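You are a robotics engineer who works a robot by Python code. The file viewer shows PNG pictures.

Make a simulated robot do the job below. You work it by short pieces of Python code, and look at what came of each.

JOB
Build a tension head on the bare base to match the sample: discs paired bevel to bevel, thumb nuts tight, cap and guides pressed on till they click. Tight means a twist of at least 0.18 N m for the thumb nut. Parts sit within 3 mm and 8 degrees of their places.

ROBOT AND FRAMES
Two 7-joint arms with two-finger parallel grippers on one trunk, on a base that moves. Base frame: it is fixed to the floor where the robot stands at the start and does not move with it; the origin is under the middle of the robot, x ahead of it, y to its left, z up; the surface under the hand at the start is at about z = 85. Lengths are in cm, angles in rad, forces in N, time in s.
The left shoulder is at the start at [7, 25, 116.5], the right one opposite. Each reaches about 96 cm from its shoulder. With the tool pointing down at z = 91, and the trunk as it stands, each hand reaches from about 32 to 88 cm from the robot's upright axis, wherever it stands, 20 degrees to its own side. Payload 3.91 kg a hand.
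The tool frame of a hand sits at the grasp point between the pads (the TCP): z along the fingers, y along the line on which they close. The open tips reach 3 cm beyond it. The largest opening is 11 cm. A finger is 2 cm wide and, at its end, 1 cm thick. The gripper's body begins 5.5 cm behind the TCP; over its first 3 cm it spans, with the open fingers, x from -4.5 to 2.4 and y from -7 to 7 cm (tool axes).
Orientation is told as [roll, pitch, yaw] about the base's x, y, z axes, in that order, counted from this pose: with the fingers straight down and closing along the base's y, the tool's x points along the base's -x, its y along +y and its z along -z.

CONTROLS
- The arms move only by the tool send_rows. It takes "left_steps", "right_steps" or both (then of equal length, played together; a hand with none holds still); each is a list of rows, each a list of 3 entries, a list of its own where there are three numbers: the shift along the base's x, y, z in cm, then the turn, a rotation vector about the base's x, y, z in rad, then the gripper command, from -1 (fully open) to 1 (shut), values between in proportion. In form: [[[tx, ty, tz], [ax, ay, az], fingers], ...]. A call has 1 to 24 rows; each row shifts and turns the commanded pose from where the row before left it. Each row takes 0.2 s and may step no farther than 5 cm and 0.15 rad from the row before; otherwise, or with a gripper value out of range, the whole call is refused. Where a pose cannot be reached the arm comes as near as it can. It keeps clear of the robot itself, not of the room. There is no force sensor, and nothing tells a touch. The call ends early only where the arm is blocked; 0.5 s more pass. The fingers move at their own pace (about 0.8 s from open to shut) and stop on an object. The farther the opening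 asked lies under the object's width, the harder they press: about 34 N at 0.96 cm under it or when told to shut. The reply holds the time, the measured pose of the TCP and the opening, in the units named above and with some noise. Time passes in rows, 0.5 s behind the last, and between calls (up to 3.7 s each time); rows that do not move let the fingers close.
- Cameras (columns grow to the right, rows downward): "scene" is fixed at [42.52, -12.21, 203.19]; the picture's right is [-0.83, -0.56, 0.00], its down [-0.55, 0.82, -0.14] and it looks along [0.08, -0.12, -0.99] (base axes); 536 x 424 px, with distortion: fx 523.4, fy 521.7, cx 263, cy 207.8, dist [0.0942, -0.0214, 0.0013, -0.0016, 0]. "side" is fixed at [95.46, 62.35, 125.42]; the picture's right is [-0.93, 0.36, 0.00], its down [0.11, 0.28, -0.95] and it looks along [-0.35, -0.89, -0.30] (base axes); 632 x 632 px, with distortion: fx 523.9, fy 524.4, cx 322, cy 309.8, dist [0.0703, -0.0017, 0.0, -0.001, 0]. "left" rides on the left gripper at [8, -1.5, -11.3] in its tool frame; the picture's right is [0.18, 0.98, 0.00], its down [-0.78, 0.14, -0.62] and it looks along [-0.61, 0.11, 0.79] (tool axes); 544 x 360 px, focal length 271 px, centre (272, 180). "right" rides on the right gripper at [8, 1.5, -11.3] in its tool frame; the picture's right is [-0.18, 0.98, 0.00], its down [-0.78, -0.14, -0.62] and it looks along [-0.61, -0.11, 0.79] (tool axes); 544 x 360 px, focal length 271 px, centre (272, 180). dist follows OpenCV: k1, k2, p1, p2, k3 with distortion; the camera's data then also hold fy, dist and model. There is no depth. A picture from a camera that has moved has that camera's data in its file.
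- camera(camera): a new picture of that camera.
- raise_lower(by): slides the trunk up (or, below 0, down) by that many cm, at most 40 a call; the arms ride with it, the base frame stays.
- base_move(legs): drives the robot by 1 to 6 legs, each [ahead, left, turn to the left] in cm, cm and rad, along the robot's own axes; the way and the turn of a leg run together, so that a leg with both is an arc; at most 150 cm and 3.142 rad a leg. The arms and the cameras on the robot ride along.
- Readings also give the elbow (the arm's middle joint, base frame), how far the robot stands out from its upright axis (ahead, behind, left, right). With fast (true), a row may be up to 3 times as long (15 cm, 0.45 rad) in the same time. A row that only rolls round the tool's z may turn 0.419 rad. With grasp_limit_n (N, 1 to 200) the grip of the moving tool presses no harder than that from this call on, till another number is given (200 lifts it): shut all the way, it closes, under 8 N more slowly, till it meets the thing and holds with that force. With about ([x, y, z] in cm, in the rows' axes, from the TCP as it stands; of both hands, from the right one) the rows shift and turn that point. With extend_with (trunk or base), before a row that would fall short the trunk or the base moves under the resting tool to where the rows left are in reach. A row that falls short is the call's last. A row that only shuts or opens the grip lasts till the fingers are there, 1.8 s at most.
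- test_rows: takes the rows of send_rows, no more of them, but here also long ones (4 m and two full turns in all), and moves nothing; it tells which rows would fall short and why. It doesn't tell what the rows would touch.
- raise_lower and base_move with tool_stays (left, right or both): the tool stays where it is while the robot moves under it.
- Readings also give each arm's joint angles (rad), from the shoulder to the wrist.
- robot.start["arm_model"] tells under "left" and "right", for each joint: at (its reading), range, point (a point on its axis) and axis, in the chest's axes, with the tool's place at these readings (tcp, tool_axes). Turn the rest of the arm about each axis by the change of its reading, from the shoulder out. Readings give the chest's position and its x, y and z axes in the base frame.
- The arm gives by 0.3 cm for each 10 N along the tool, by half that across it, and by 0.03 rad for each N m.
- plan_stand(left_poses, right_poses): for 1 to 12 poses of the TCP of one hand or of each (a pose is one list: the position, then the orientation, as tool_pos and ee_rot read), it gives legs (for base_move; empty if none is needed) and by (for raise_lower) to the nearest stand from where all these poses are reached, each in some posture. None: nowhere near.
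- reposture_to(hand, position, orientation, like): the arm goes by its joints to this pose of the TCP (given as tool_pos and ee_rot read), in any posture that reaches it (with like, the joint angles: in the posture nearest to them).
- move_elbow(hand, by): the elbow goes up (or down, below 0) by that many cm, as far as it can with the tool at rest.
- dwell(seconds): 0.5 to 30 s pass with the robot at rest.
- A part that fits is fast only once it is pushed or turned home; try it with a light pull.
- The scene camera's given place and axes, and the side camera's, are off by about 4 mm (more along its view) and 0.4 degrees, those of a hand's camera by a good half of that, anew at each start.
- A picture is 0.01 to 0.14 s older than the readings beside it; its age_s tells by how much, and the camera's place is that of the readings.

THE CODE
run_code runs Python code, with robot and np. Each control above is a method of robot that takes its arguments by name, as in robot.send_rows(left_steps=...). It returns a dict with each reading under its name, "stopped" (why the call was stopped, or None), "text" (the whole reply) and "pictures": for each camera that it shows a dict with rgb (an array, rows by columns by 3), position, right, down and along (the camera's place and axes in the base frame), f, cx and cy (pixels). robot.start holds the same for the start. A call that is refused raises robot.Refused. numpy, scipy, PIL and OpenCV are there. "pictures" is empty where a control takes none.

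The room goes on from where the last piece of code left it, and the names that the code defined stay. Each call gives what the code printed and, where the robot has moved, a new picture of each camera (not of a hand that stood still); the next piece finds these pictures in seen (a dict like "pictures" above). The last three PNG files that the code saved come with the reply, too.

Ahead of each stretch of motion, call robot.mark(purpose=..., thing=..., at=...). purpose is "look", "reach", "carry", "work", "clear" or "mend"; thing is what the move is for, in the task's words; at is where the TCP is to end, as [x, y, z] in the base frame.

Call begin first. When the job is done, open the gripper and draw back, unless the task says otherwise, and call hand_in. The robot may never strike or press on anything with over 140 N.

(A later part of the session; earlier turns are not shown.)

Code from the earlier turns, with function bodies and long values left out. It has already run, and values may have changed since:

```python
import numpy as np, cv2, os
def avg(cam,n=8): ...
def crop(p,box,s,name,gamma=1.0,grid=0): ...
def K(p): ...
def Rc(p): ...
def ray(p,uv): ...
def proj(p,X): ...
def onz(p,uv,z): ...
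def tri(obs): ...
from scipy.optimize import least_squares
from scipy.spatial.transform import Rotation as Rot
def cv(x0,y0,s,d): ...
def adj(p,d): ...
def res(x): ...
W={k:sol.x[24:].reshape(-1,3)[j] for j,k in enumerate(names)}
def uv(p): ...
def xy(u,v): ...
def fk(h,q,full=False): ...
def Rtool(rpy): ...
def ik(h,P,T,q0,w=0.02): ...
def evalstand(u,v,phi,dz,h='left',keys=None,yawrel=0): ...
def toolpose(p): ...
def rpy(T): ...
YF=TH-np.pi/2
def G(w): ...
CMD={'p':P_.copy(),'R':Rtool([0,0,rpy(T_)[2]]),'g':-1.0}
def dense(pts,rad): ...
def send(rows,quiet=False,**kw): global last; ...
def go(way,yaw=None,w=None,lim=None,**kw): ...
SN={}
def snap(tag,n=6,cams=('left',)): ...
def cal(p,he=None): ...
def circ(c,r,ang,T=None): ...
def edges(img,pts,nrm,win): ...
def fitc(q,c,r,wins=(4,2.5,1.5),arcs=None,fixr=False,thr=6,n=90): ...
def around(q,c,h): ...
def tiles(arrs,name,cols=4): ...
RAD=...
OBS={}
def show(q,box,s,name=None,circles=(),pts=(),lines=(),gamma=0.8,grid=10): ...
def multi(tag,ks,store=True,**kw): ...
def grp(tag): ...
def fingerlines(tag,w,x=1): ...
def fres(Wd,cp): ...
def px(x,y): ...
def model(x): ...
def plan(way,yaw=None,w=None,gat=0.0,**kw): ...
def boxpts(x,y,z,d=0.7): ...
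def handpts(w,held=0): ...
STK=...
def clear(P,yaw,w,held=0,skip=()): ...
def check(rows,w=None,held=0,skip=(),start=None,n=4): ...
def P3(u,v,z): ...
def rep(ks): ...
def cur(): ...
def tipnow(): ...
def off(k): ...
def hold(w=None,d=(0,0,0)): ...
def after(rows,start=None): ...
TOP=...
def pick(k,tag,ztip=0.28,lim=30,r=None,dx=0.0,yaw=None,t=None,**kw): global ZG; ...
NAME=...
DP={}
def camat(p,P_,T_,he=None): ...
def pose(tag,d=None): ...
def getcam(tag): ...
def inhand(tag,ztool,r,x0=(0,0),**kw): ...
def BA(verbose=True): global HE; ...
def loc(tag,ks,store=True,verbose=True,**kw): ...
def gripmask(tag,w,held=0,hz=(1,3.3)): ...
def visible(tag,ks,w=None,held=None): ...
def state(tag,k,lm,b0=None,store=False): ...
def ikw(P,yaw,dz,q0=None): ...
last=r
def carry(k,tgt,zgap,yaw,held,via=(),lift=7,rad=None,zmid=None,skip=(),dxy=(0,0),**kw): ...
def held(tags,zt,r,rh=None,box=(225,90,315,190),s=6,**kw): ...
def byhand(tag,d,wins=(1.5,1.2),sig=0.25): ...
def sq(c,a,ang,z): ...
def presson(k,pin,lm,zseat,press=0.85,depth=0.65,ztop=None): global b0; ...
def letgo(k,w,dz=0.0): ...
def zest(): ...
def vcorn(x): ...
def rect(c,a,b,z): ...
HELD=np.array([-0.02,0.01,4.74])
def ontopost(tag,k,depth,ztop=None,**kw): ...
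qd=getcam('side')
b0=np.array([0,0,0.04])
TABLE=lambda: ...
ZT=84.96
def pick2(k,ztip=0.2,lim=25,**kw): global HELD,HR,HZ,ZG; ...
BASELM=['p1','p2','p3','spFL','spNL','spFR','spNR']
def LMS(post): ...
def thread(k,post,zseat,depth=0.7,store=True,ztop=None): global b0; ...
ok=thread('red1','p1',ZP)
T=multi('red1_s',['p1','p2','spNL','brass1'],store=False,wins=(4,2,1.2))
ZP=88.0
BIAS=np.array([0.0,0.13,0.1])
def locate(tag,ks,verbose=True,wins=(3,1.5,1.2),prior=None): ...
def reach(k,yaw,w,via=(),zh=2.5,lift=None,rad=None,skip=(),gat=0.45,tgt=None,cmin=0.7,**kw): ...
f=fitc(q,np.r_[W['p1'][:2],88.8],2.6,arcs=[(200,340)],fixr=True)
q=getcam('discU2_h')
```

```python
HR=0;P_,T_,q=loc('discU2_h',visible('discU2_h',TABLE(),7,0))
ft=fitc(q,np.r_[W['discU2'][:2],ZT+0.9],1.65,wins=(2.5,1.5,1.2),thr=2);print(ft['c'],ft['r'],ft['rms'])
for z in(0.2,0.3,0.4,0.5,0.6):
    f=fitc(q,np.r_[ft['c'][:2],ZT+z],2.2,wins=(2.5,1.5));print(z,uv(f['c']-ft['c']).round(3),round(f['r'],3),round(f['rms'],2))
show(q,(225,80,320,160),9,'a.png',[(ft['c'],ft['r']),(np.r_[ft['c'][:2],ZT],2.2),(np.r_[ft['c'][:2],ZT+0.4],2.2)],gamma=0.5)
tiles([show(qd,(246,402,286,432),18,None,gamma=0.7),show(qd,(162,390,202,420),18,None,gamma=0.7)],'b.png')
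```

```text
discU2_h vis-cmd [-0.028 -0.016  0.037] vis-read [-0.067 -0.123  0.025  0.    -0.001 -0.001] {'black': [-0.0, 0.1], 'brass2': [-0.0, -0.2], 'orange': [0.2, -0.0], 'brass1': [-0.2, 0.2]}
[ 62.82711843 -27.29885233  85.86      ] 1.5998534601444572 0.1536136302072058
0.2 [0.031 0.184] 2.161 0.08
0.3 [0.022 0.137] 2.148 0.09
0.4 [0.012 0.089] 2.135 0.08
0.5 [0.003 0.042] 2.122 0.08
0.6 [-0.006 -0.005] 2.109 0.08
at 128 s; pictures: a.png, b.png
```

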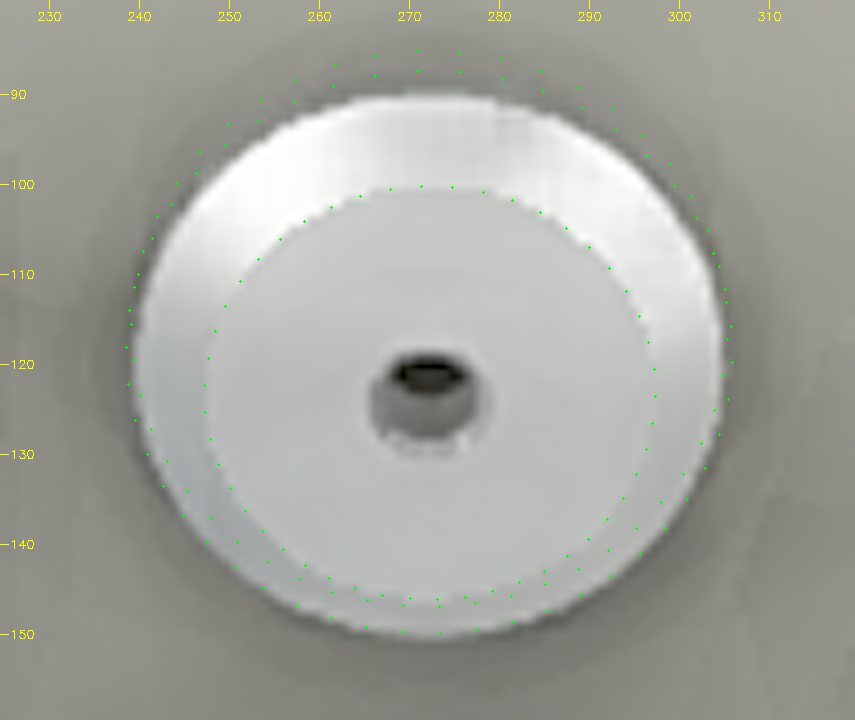

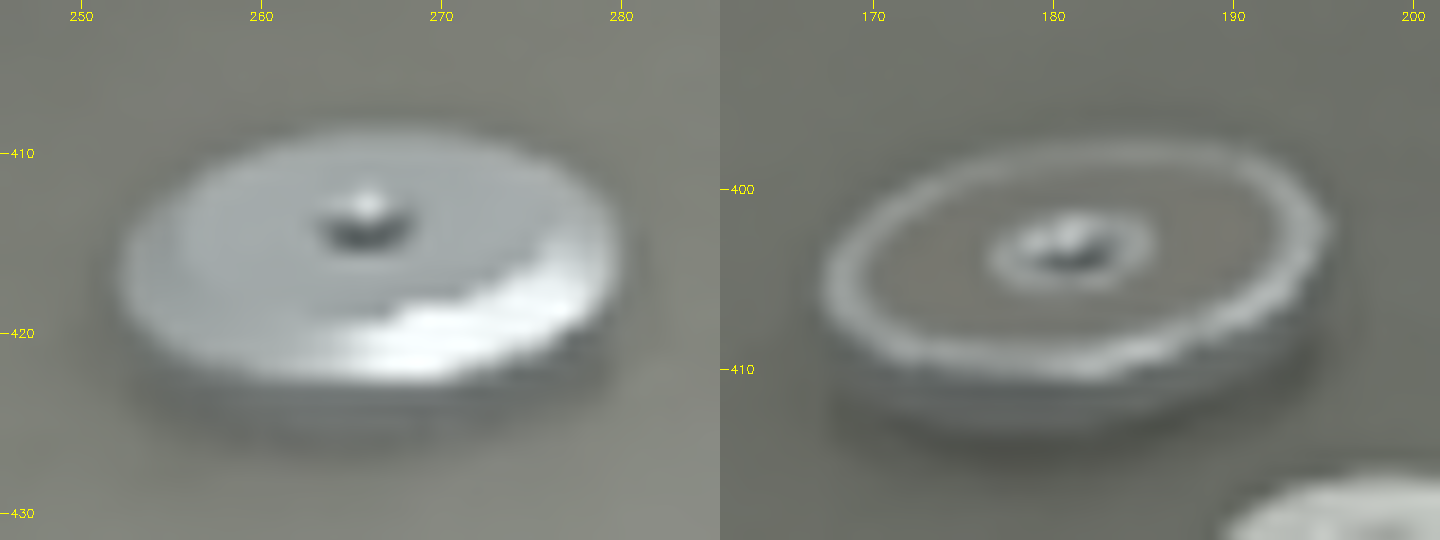

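```python
for k in('discU1','discU2'): TOP[k]=0.6;RAD[k]=2.11;W[k]=np.r_[W[k][:2],ZT+0.6]
for kk in [kk for kk in OBS if kk[1] in('discU1','discU2')]: OBS.pop(kk)
RAD['discD1']=RAD['discD2']=2.12
w=pick2('discU2',ztip=0.15)
if 3.9<w<4.3 and carry('discU2','p1',1.6,YF,2.1,lift=8,zmid=100.3,rad=[5,3],skip=['p1t']):
    o=held(['discU2_g','discU2_c'],HELD[2]-0.6,2.1,None,box=(210,85,330,200),s=5)
    for t in['discU2_g','discU2_c']:
        f=inhand(t,HELD[2]-0.9,1.6,o[0,0,:2],wins=(1.5,1.2),thr=2);print(f['t'],f['r'],f['rms'])
```

```text
target not fully visible
discU2_h vis-cmd [-0.028 -0.016  0.037] vis-read [-0.067 -0.123  0.025  0.    -0.001 -0.001] {'black': [-0.0, 0.1], 'brass2': [-0.0, -0.2], 'orange': [0.2, -0.0], 'brass1': [-0.2, 0.2]}
discU2 in tool [0.077 0.111 5.115] r 2.109 z 90.675 90.673
t=130.5 n=7 P=[ 62.896 -27.022  88.08 ] err=[0.048 0.288 0.005] rot=[0.0063 0.0037 0.002 ] w=4.12 q=[1.183, 0.836, -1.831, 1.703, -1.943, 1.086, -1.67] chest=136.45 {"left joints allow a turn about the tool's z of": [1.396, -4.887]}
ZG 88.1174802697875 w 4.12
clearance [('plinth', 3.2), ('vguide', 3.8), ('splate', 3.8), ('brass2', 3.9)]
11 every row is in reach
t=133.2 n=11 P=[ 41.659 -26.321  98.172] err=[-0.046  0.069  0.145] rot=[-0.0029  0.0042  0.0024] w=4.11 q=[1.293, 0.48, -1.749, 1.843, -1.901, 1.346, -1.244] chest=136.2 {"left joints allow a turn about the tool's z of": [1.745, -4.712]}
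discU2_g [(array([-0.056,  0.013,  2.557]), np.float64(2.109), np.float64(0.1))]
discU2_c [(array([-0.055,  0.008,  2.557]), np.float64(2.102), np.float64(0.12))]
[-0.0680279   0.01920934  2.25747554] 1.6061312024267977 0.17260819473004008
[-0.07084731  0.01381779  2.25741363] 1.610452775325748 0.17263892287832844
at 133 s; pictures: scene, left, side, a.png
```

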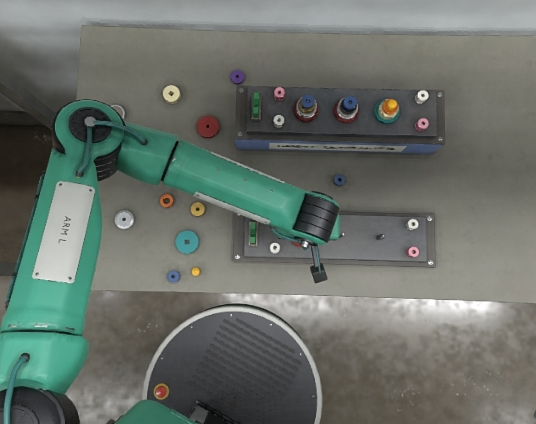

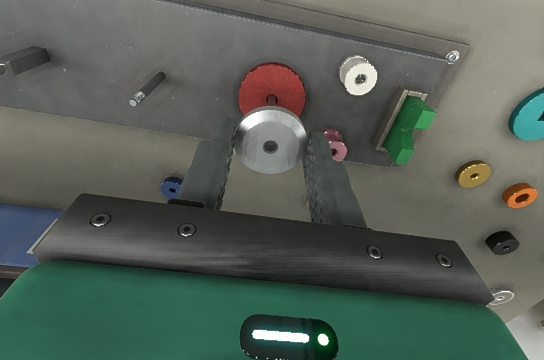

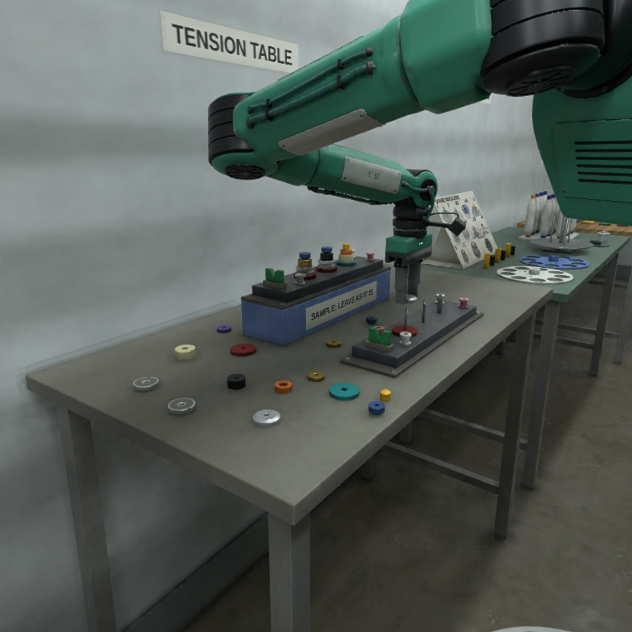

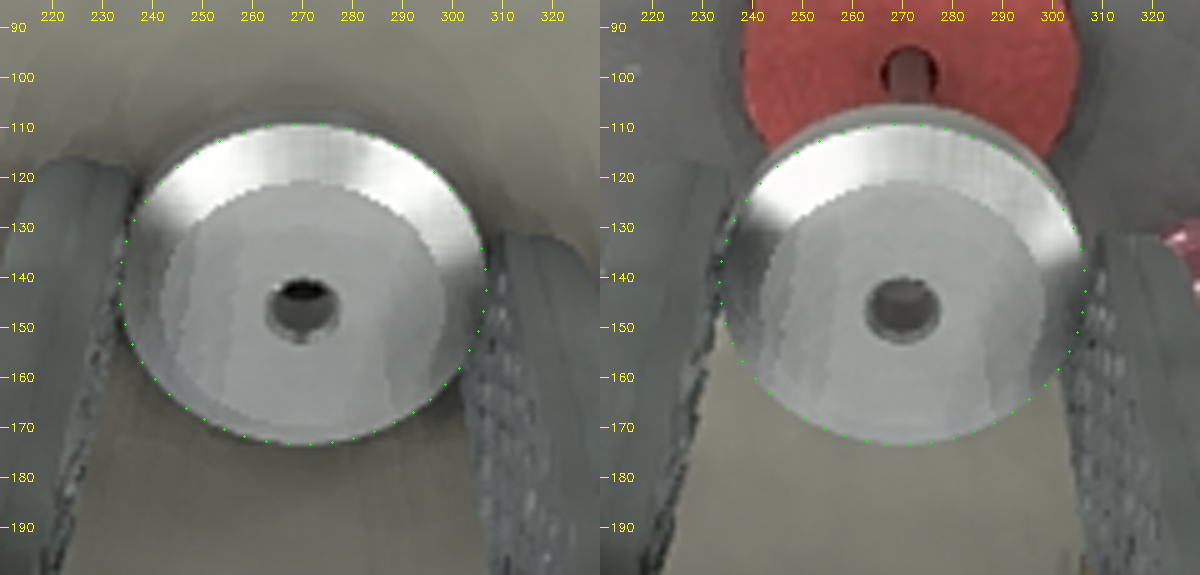

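```python
HELD[:2]=[-0.06,0.01]
ok=thread('discU2','p1',ZP+0.8);print(ok)
show(getcam('t'),(210,85,330,210),5,'a.png')
if ok:
    STK['p1']=(2.6,89.7)
    letgo('discU2',5.6)
    reach('discD2',YF,7.0,lift=7.5,skip=['p1','plate'])
```

```text
discU2_c vis-cmd [-0.018  0.115  0.124] vis-read [ 0.028  0.046 -0.021  0.    -0.    -0.   ] {'p2': [0.0, -0.1], 'spNL': [0.0, 0.0], 'black': [0.0, 0.0], 'orange': [0.1, -0.1], 'brass1': [-0.1, 0.1]}
shift [ 0.02 -0.05] -1.62
t=135.1 n=8 P=[ 41.552 -26.244  95.806] err=[-0.143  0.093  0.101] rot=[-0.002   0.0027  0.0017] w=4.11 q=[1.26, 0.469, -1.768, 1.81, -1.932, 1.316, -1.253] chest=136.2 {"left joints allow a turn about the tool's z of": [1.745, -4.887]}
t vis-cmd [-0.028  0.065  0.07 ] vis-read [ 0.116 -0.028 -0.032  0.    -0.     0.   ] {'p2': [0.0, -0.1], 'spNL': [0.0, 0.3], 'black': [0.1, -0.1], 'brass1': [-0.1, -0.1]}
  part off p1: [-0.034  0.041] bottom z 92.616 sprung -0.054
t=136.8 n=7 P=[ 41.714 -26.067  91.994] err=[0.015 0.243 0.146] rot=[-0.0019  0.0017  0.0008] w=4.11 q=[1.208, 0.454, -1.796, 1.754, -1.983, 1.267, -1.267] chest=136.2 {"left joints allow a turn about the tool's z of": [1.745, -4.887]}
t vis-cmd [0.041 0.138 0.136] vis-read [ 0.025 -0.105 -0.01   0.     0.     0.   ] {'p2': [-0.0, -0.1], 'spNL': [-0.1, 0.3], 'brass1': [0.1, -0.2]}
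  part off p1: [ 0.081 -0.002] bottom z 88.826 sprung 0.012
True
t=137.3 n=1 P=[ 41.751 -26.158  91.982] err=[0.052 0.153 0.134] rot=[-0.0016  0.002   0.0035] w=5.58 q=[1.208, 0.454, -1.794, 1.752, -1.981, 1.267, -1.269] chest=136.2 {"left joints allow a turn about the tool's z of": [1.745, -4.887]}
clearance [('pinFL', 1.3), ('pinNL', 1.4), ('p1t', 1.9), ('discD2', 2.2)]
17 every row is in reach
t=141.8 n=17 P=[ 88.173 -15.648  90.557] err=[ 0.046  0.139 -0.083] rot=[0.0034 0.0036 0.0025] w=6.96 q=[1.229, 1.374, -1.915, 1.723, -1.775, 0.918, -2.238] chest=136.34 {"left joints allow a turn about the tool's z of": [0.698, -5.236]}
at 142 s; pictures: scene, left, side, a.png
```

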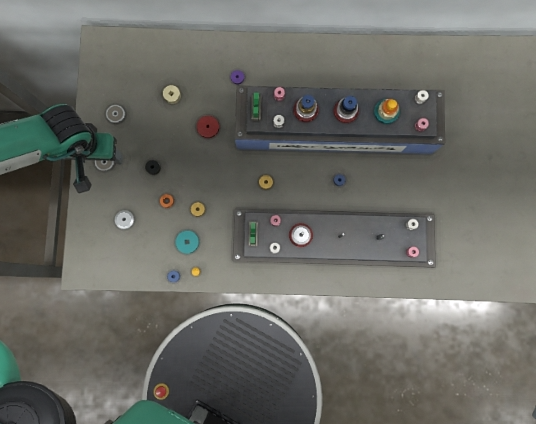

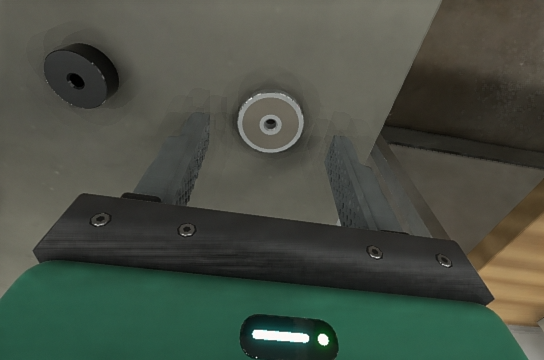

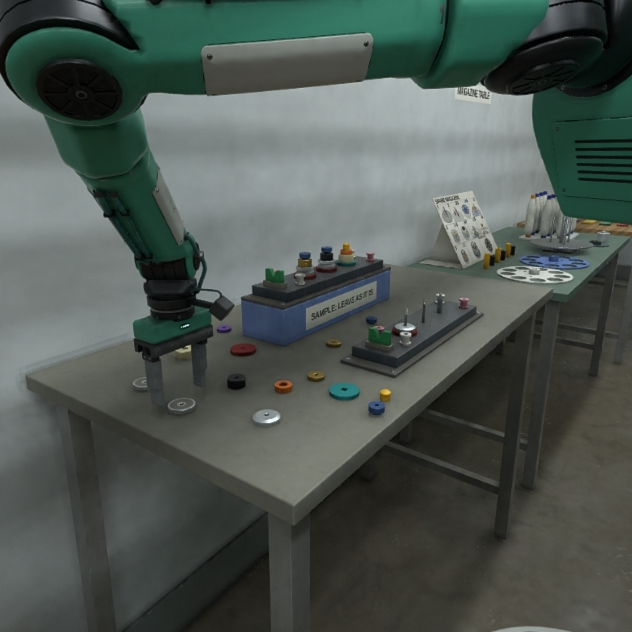

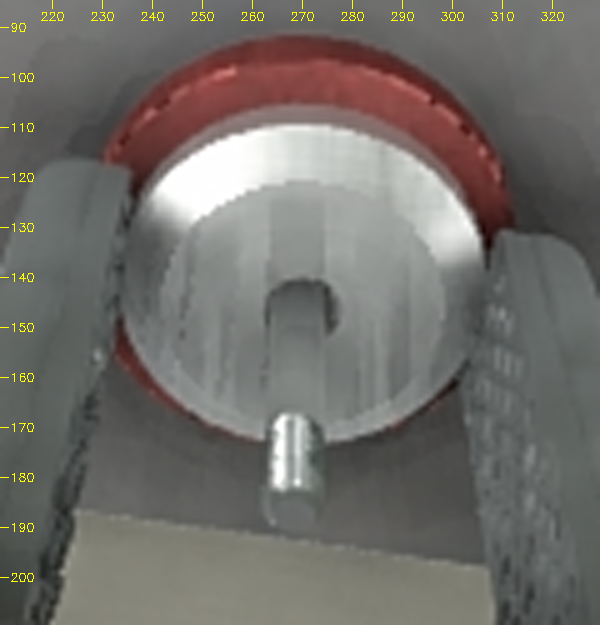

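```python
w=pick2('discD2',ztip=0.2)
if 3.9<w<4.3 and carry('discD2','p1',1.6,YF,2.1,lift=7,zmid=100.3,rad=[5,3],skip=['p1t']):
    o=held(['discD2_g','discD2_c'],HELD[2]-0.9,2.1,0.65,box=(210,85,330,200),s=5)
```

```text
discD2_h vis-cmd [0.048 0.061 0.038] vis-read [ 0.002 -0.078  0.121 -0.     0.    -0.   ] {'black': [-0.0, -0.0], 'discD2': [0.0, 0.1]}
discD2 in tool [ 0.08  -0.022  4.812] r 2.106 z 90.672 90.667
t=144.7 n=7 P=[ 88.068 -15.668  88.159] err=[0.003 0.063 0.031] rot=[0.0032 0.0032 0.0034] w=4.1 q=[1.183, 1.337, -1.923, 1.681, -1.785, 0.864, -2.227] chest=136.34 {"left joints allow a turn about the tool's z of": [0.698, -5.236]}
ZG 88.16807330651685 w 4.1
clearance [('vguide', 3.9), ('p1', 5.2), ('p2', 5.2), ('black', 5.4)]
17 every row is in reach
t=149.1 n=17 P=[ 41.821 -26.319  98.118] err=[0.116 0.071 0.039] rot=[-0.003   0.0035  0.0022] w=4.1 q=[1.295, 0.48, -1.758, 1.84, -1.899, 1.339, -1.248] chest=136.51 {"left joints allow a turn about the tool's z of": [1.745, -4.712]}
discD2_g [(array([-0.119,  0.013,  2.308]), np.float64(2.111), np.float64(0.18)), (array([-0.152,  0.018,  2.308]), np.float64(0.71), np.float64(0.07))]
discD2_c [(array([ 0.021, -0.045,  2.308]), np.float64(1.963), np.float64(0.44)), (array([-0.022, -0.067,  2.308]), np.float64(0.581), np.float64(0.56))]
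at 149 s; pictures: scene, left, side, a.png
```

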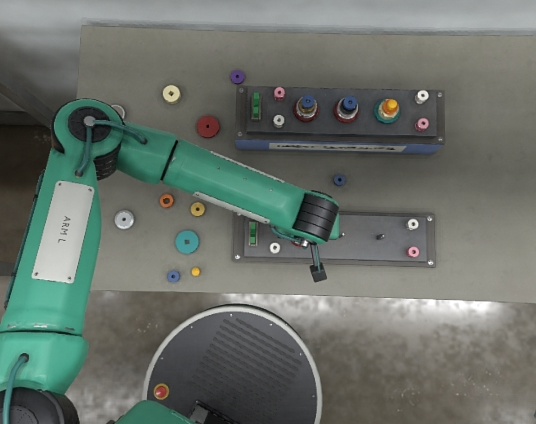

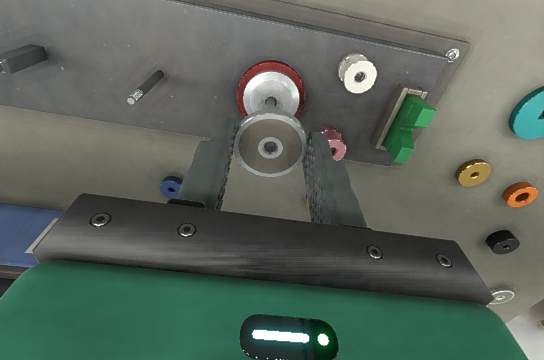

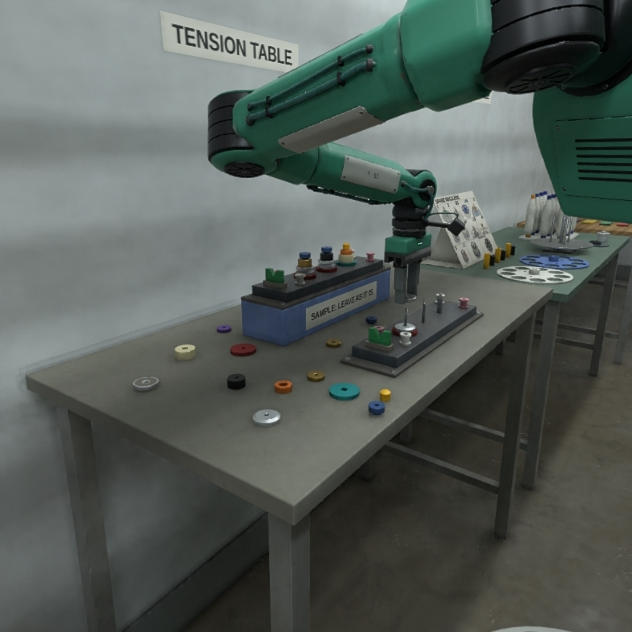

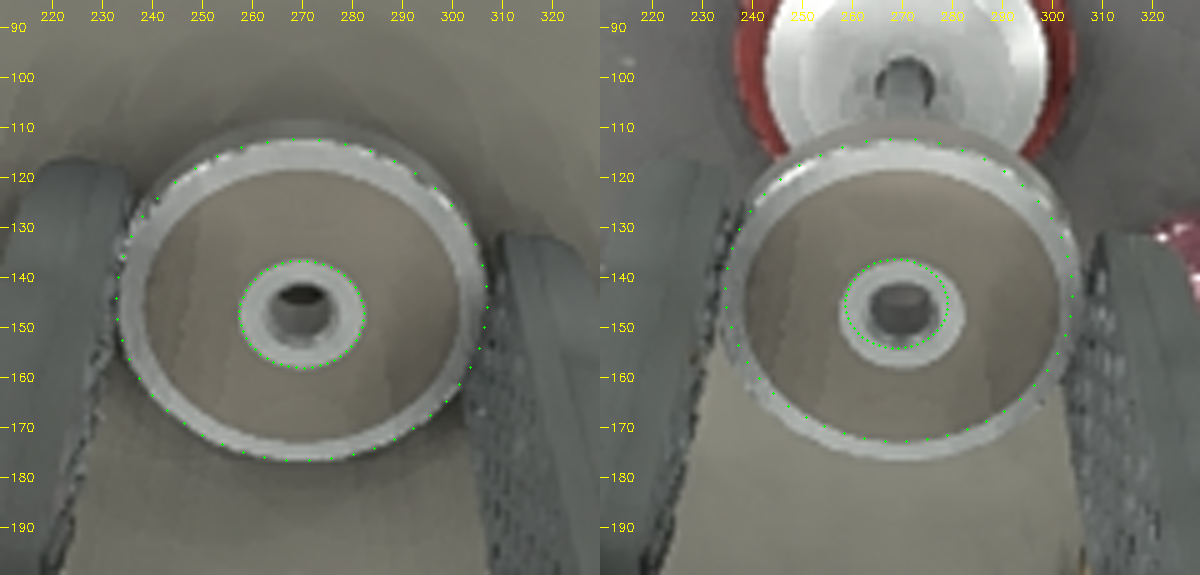

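```python
def held(tags,zt,r,rh=None,box=(210,85,330,200),s=5,**kw):
    T=[];o=[];x0=None
    for tag in tags:
        f=inhand(tag,zt,r,wins=(4,2.5,1.2),**kw) if x0 is None else inhand(tag,zt,r,x0,wins=(1.5,1.2),**kw);F=[f]
        if x0 is None: x0=f['t'][:2]
        if rh: F.append(inhand(tag,zt,rh,f['t'][:2],wins=(1.5,1.2)))
        print(tag,[(g['t'].round(3),round(float(g['r']),3),round(float(g['rms']),2)) for g in F]);o.append([g['t'] for g in F])
        T.append(show(getcam(tag),box,s,None,[(g['c'],g['r']) for g in F]))
    tiles(T,'a.png');return np.array(o)
HELD[:2]=[-0.13,0.01]
ok=thread('discD2','p1',ZP+1.7);print(ok)
show(getcam('t'),(210,85,330,210),5,'a.png')
if ok:
    STK['p1']=(2.6,90.6)
    letgo('discD2',5.6)
    reach('brass2',YF,6.0,lift=6.5,skip=['p1','plate'])
```

```text
discD2_c vis-cmd [0.134 0.066 0.047] vis-read [ 0.018 -0.005  0.007  0.    -0.001 -0.001] {'p2': [0.0, -0.2], 'spNL': [-0.0, 0.2], 'black': [0.1, 0.0], 'orange': [0.1, -0.0], 'brass1': [-0.2, 0.1]}
shift [-0.083 -0.246] -1.55
t=151.0 n=8 P=[ 41.544 -26.105  95.807] err=[ 0.04   0.121 -0.025] rot=[-0.0009  0.0015  0.0041] w=4.1 q=[1.262, 0.466, -1.777, 1.81, -1.934, 1.312, -1.248] chest=136.51 {"left joints allow a turn about the tool's z of": [1.745, -4.887]}
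t vis-cmd [ 0.084  0.081 -0.05 ] vis-read [ 0.043 -0.04  -0.025 -0.    -0.    -0.002] {'p2': [-0.0, -0.2], 'spNL': [0.0, 0.3], 'black': [0.0, -0.1], 'brass1': [-0.1, 0.1]}
  part off p1: [-0.03  -0.035] bottom z 92.574 sprung -0.097
t=152.4 n=6 P=[ 41.66  -26.143  92.879] err=[ 0.135  0.09  -0.039] rot=[0.0006 0.0015 0.0028] w=4.1 q=[1.222, 0.454, -1.796, 1.765, -1.969, 1.272, -1.262] chest=136.51 {"left joints allow a turn about the tool's z of": [1.745, -4.887]}
t vis-cmd [ 0.104  0.079 -0.047] vis-read [-0.031 -0.011 -0.008 -0.     0.001 -0.002] {'p2': [-0.1, -0.1], 'spNL': [0.2, 0.4], 'brass1': [-0.1, -0.2]}
  part off p1: [ 0.002 -0.006] bottom z 89.663 sprung -0.094
True
t=153.1 n=1 P=[ 41.696 -25.948  92.928] err=[0.17  0.285 0.01 ] rot=[0.0013 0.0055 0.0032] w=5.58 q=[1.222, 0.454, -1.798, 1.763, -1.969, 1.272, -1.264] chest=136.51 {"left joints allow a turn about the tool's z of": [1.745, -4.887]}
clearance [('pinNL', 1.6), ('pinFL', 1.8), ('p1t', 2.3), ('brass2', 2.3)]
9 every row is in reach
t=155.4 n=9 P=[ 55.312 -32.268  90.482] err=[ 0.268  0.197 -0.158] rot=[-0.0006  0.0033  0.0019] w=6.02 q=[1.213, 0.648, -1.775, 1.599, -1.89, 1.169, -1.625] chest=136.52 {"left joints allow a turn about the tool's z of": [1.396, -5.236]}
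at 155 s; pictures: scene, left, side, a.png
```

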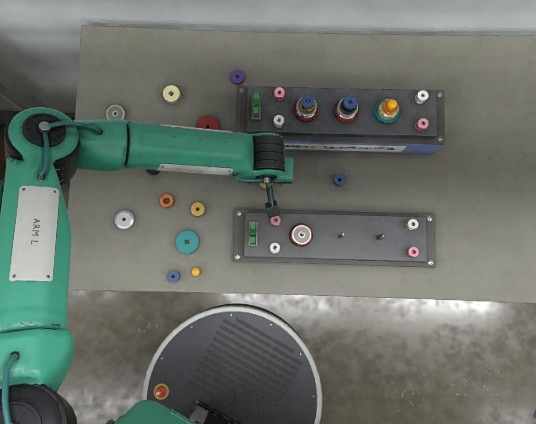

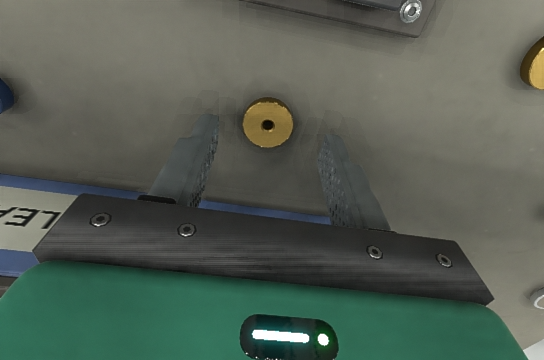

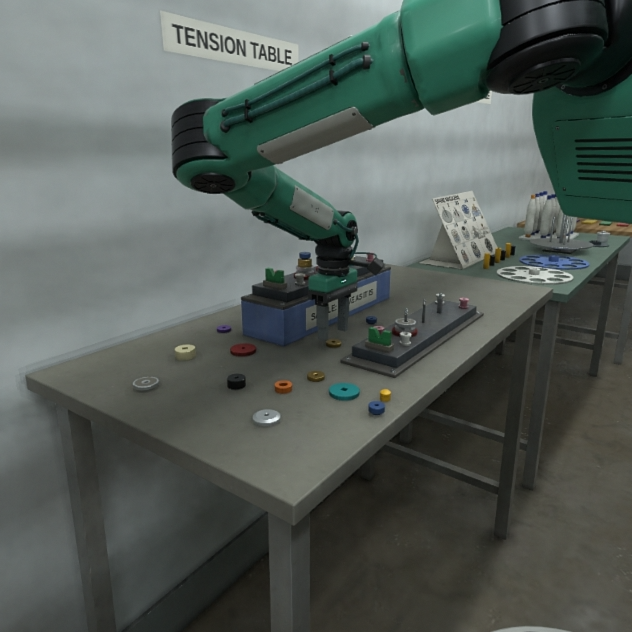

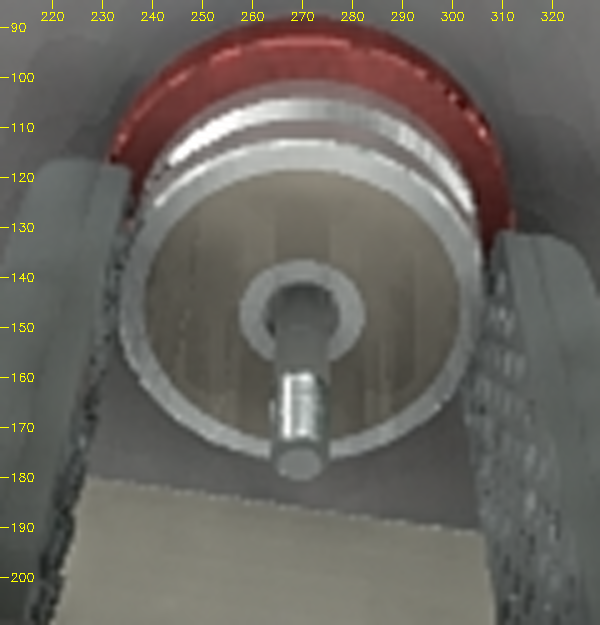

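```python
def zest(): return 0.3*(CMD['p'][2]+0.05)+0.35*last['P'][2]+0.35*(last['left_tool_pos'][2]+0.06)
w=pick2('brass2',ztip=0.22)
if 2.9<w<3.3 and carry('brass2','p1',1.6,YF,1.6,lift=9,zmid=100.3,rad=[4,3],skip=['p1t']):
    o=held(['brass2_g','brass2_c'],HELD[2]-0.8,1.6,0.42)
```

```text
brass2_h vis-cmd [ 0.187  0.198 -0.176] vis-read [-0.08   0.    -0.019  0.     0.    -0.   ] {'brass2': [-0.0, -0.0]}
brass2 in tool [ 0.021 -0.188  4.717] r 1.594 z 90.477 90.491
t=158.3 n=7 P=[ 54.965 -32.372  88.461] err=[0.09  0.176 0.119] rot=[0.0007 0.0013 0.0014] w=3.05 q=[1.185, 0.627, -1.782, 1.559, -1.909, 1.143, -1.63] chest=136.52 {"left joints allow a turn about the tool's z of": [1.396, -5.236]}
ZG 88.29606315460617 w 3.05
clearance [('plinth', 3.0), ('splate', 3.7), ('sstack', 4.3), ('p1', 4.4)]
9 every row is in reach
t=160.6 n=9 P=[ 41.752 -26.185  98.151] err=[ 0.047  0.205 -0.056] rot=[0.0028 0.0005 0.0018] w=3.05 q=[1.293, 0.482, -1.752, 1.843, -1.901, 1.347, -1.248] chest=136.27 {"left joints allow a turn about the tool's z of": [1.745, -4.712]}
brass2_g [(array([ 0.063, -0.012,  2.536]), 1.584, 0.15), (array([ 0.103, -0.011,  2.536]), 0.358, 0.21)]
brass2_c [(array([ 0.061, -0.014,  2.536]), 1.586, 0.27), (array([ 0.024, -0.008,  2.536]), 0.449, 0.11)]
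at 161 s; pictures: scene, left, side, a.png
```

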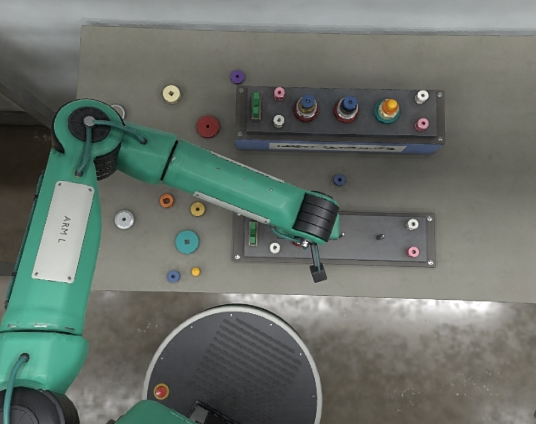

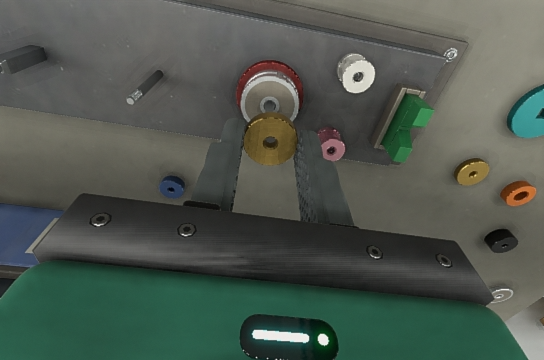

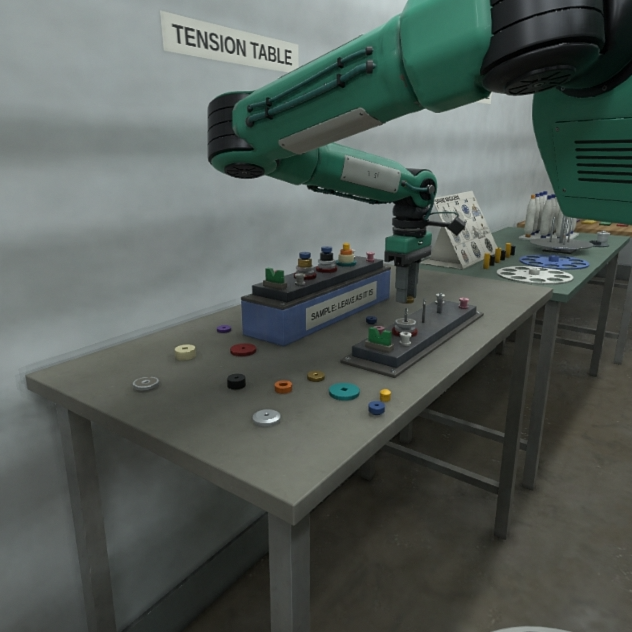

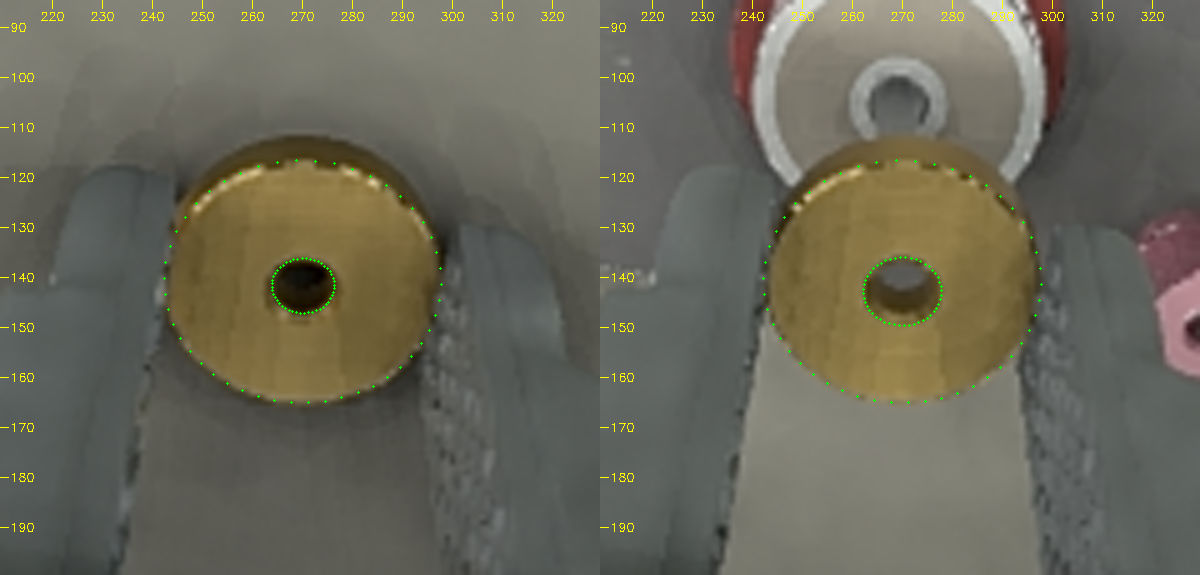

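```python
HELD[:2]=[0.05,-0.01]
ok=thread('brass2','p1',ZP+2.6);print(ok)
show(getcam('t'),(210,85,330,210),5,'a.png')
if ok:
    STK['p1']=(2.6,91.4)
    letgo('brass2',4.6)
    reach('brass1',YF,6.0,lift=5.5,via=[P3(36,48.5,99)],skip=['p1','plate'])
```

```text
brass2_c vis-cmd [ 0.142  0.125 -0.025] vis-read [ 0.094 -0.08   0.031 -0.     0.001 -0.001] {'p2': [-0.1, -0.0], 'spNL': [0.2, 0.2], 'black': [-0.1, -0.0], 'orange': [-0.1, -0.1], 'brass1': [-0.0, 0.0]}
shift [-0.112 -0.027] -1.48
t=162.4 n=8 P=[ 41.743 -26.242  95.99 ] err=[ 0.147  0.185 -0.041] rot=[0.0026 0.0018 0.0021] w=3.05 q=[1.264, 0.466, -1.768, 1.808, -1.929, 1.319, -1.257] chest=136.27 {"left joints allow a turn about the tool's z of": [1.745, -4.887]}
t vis-cmd [ 0.07   0.107 -0.061] vis-read [-0.077 -0.077 -0.02  -0.     0.001 -0.002] {'p2': [-0.1, -0.2], 'spNL': [0.1, 0.2], 'black': [-0.1, -0.2], 'brass1': [-0.0, 0.1]}
  part off p1: [-0.069 -0.028] bottom z 92.634 sprung -0.036
t=163.7 n=5 P=[ 41.625 -26.206  94.069] err=[-0.008  0.214  0.112] rot=[0.0009 0.0004 0.0002] w=3.05 q=[1.239, 0.457, -1.794, 1.777, -1.955, 1.283, -1.26] chest=136.64 {"left joints allow a turn about the tool's z of": [1.745, -4.887]}
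t vis-cmd [0.056 0.155 0.034] vis-read [ 0.064 -0.059 -0.078 -0.     0.001 -0.001] {'p2': [-0.0, -0.1], 'spNL': [0.0, 0.3], 'black': [0.0, -0.2], 'brass1': [-0.1, 0.0]}
  part off p1: [-0.025 -0.056] bottom z 90.655 sprung 0.058
True
t=164.4 n=1 P=[ 41.57  -26.321  93.792] err=[-0.063  0.1   -0.165] rot=[0.0034 0.0029 0.0014] w=4.61 q=[1.237, 0.454, -1.796, 1.773, -1.955, 1.283, -1.262] chest=136.64 {"left joints allow a turn about the tool's z of": [1.745, -4.887]}
clearance [('p1t', 1.9), ('orange', 2.2), ('pinFL', 2.3), ('brass1', 2.3)]
11 every row is in reach
t=167.7 n=11 P=[ 64.578 -18.44   90.532] err=[ 0.264  0.183 -0.108] rot=[0.0014 0.0013 0.001 ] w=5.98 q=[1.183, 1.018, -1.88, 1.983, -2.061, 1.094, -1.552] chest=136.57 {"left joints allow a turn about the tool's z of": [1.571, -4.712]}
at 168 s; pictures: scene, left, side, a.png
```

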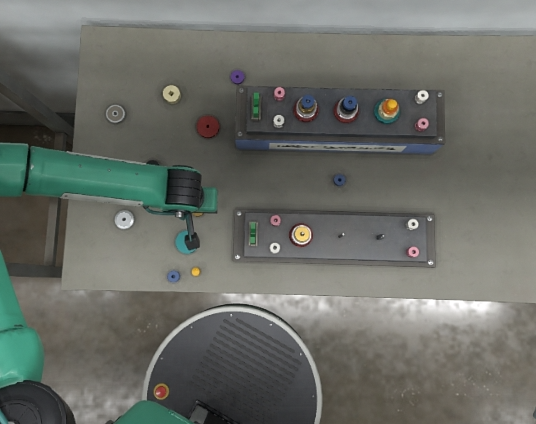

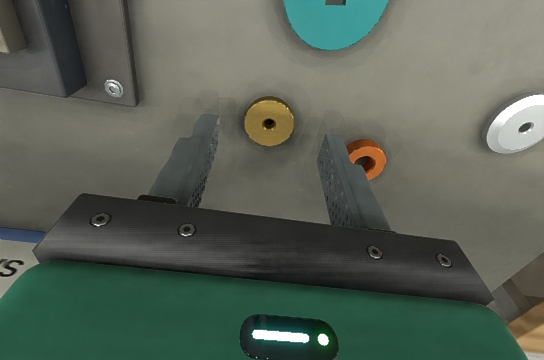

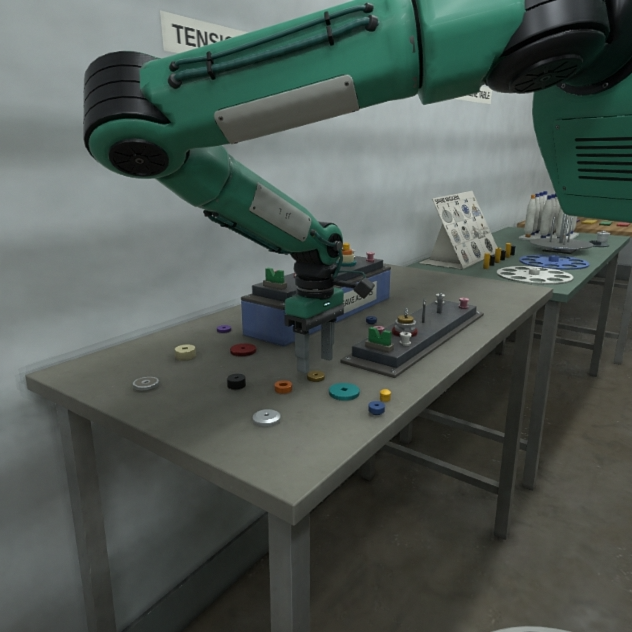

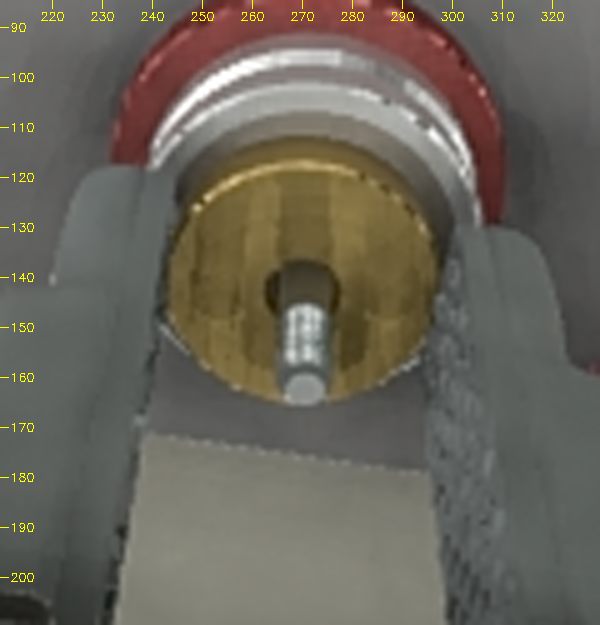

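```python
BIAS=np.array([0.08,0.14,0.0])
w=pick2('brass1',ztip=0.22)
if 2.9<w<3.3 and carry('brass1','p1',1.6,YF,1.6,lift=10,zmid=100.3,rad=[5,3],skip=['p1t']):
    o=held(['brass1_g','brass1_c'],HELD[2]-0.8,1.6,0.42)
```

```text
brass1_h vis-cmd [ 0.154  0.107 -0.109] vis-read [-0.11  -0.076 -0.001 -0.     0.     0.   ] {'brass1': [-0.1, -0.0]}
brass1 in tool [ 0.071 -0.114  4.825] r 1.586 z 90.585 90.638
t=170.4 n=7 P=[ 64.143 -18.441  88.247] err=[-0.038  0.184  0.012] rot=[0.0052 0.0051 0.0029] w=3.11 q=[1.145, 0.984, -1.885, 1.934, -2.084, 1.065, -1.546] chest=136.57 {"left joints allow a turn about the tool's z of": [1.571, -4.712]}
ZG 88.23209631924743 w 3.11
clearance [('orange', 2.6), ('teal', 3.6), ('p1', 3.6), ('vguide', 4.2)]
12 every row is in reach
t=173.7 n=12 P=[ 41.696 -26.27   98.165] err=[ 0.072  0.13  -0.077] rot=[0.0004 0.0057 0.0017] w=3.11 q=[1.307, 0.478, -1.765, 1.841, -1.887, 1.335, -1.246] chest=136.27 {"left joints allow a turn about the tool's z of": [1.745, -4.712]}
brass1_g [(array([-0.108, -0.001,  2.472]), 1.595, 0.17), (array([-0.157,  0.006,  2.472]), 0.445, 0.12)]
brass1_c [(array([-0.109, -0.023,  2.472]), 1.578, 0.37), (array([-0.142,  0.005,  2.472]), 0.451, 0.1)]
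at 174 s; pictures: scene, left, side, a.png
```

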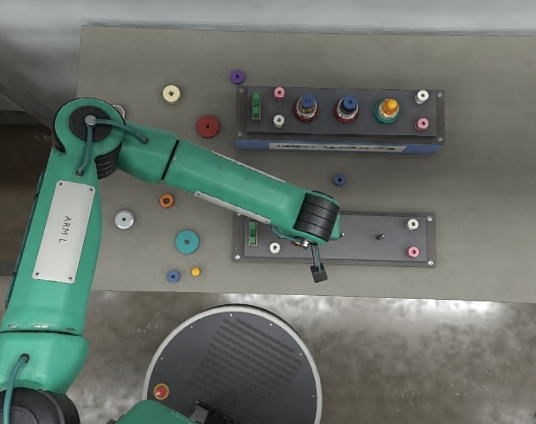

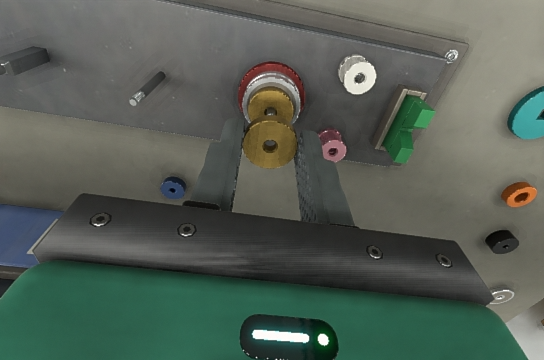

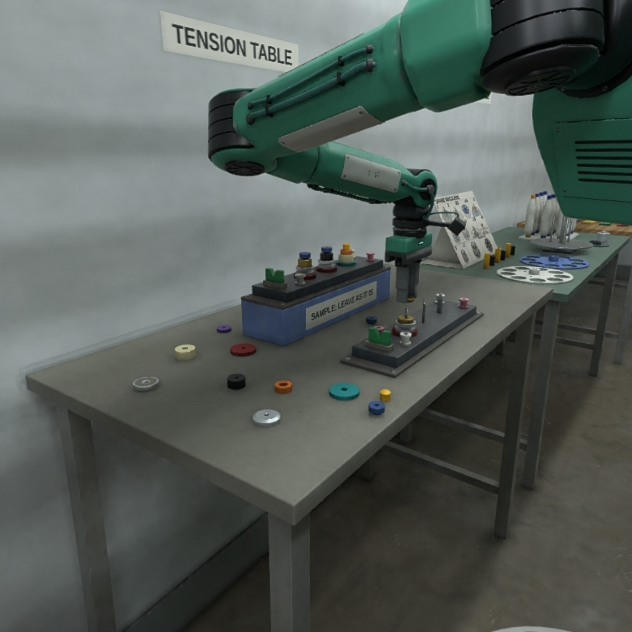

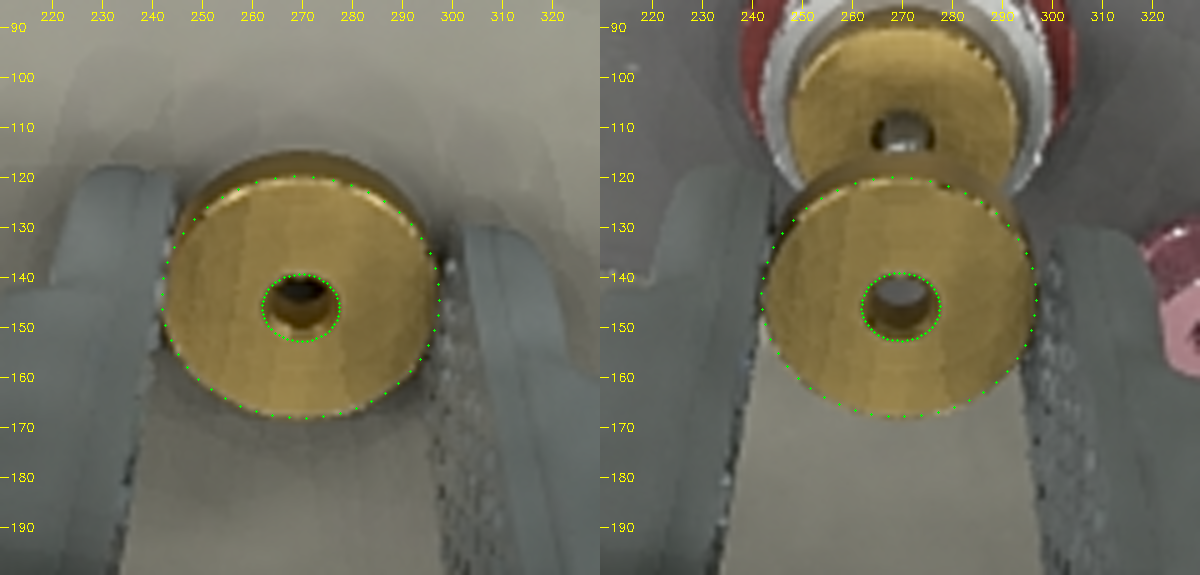

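```python
HELD[:2]=[-0.125,0.0]
ok=thread('brass1','p1',ZP+3.4);print(ok)
show(getcam('t'),(210,85,330,210),5,'a.png')
if ok:
    STK['p1']=(2.6,92.2)
    letgo('brass1',4.6)
    reach('nut1',YF+np.pi/2,5.0,lift=4.0,via=[P3(36,40,98.5)],skip=['p1','plate'],zh=2.3,yspan=(0.12,0.95))
    q=getcam('nut1_h');show(q,(225,85,315,165),9,'b.png',gamma=0.6)
```

```text
brass1_c vis-cmd [ 0.095  0.108 -0.034] vis-read [ 0.024 -0.022  0.043 -0.     0.001 -0.001] {'p2': [-0.1, -0.1], 'spNL': [0.2, 0.2], 'black': [-0.1, -0.0], 'orange': [-0.0, -0.1]}
shift [ 0.005 -0.141] -1.57
t=175.6 n=8 P=[ 41.64  -26.117  95.986] err=[0.087 0.162 0.008] rot=[-0.0006  0.0067  0.0017] w=3.11 q=[1.274, 0.466, -1.782, 1.812, -1.92, 1.307, -1.25] chest=136.27 {"left joints allow a turn about the tool's z of": [1.745, -4.887]}
t vis-cmd [ 0.066  0.089 -0.002] vis-read [-0.021 -0.073 -0.01   0.    -0.001 -0.002] {'p2': [-0.0, -0.2], 'spNL': [-0.0, 0.2], 'black': [0.0, 0.0]}
  part off p1: [-0.034 -0.001] bottom z 92.703 sprung 0.032
t=176.9 n=4 P=[ 41.567 -26.177  94.684] err=[-0.001  0.093  0.049] rot=[0.0021 0.0049 0.0001] w=3.11 q=[1.257, 0.461, -1.792, 1.791, -1.936, 1.292, -1.257] chest=136.27 {"left joints allow a turn about the tool's z of": [1.745, -4.887]}
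t vis-cmd [0.099 0.064 0.005] vis-read [ 0.1   -0.029 -0.044 -0.     0.002 -0.   ] {'p2': [-0.0, -0.1], 'spNL': [0.0, 0.2], 'black': [-0.0, -0.3]}
  part off p1: [-0.    0.04] bottom z 91.367 sprung 0.039
True
t=177.8 n=1 P=[ 41.682 -26.2    94.673] err=[0.114 0.069 0.038] rot=[0.0024 0.0026 0.0014] w=4.6 q=[1.257, 0.459, -1.794, 1.792, -1.941, 1.293, -1.251] chest=136.27 {"left joints allow a turn about the tool's z of": [1.745, -4.887]}
clearance [('nut1', 1.6), ('p1t', 1.8), ('teal', 2.5), ('pinNL', 2.6)]
16 every row is in reach
t=181.4 n=16 P=[59.824 -3.128 90.589] err=[-0.11   0.225  0.049] rot=[0.0051 0.0011 0.0021] w=5.02 q=[0.857, 1.129, -1.785, 2.334, -2.429, 1.222, 0.304] chest=136.33 {"left joints allow a turn about the tool's z of": [3.665, -3.665]}
at 181 s; pictures: scene, left, side, a.png, b.png
```

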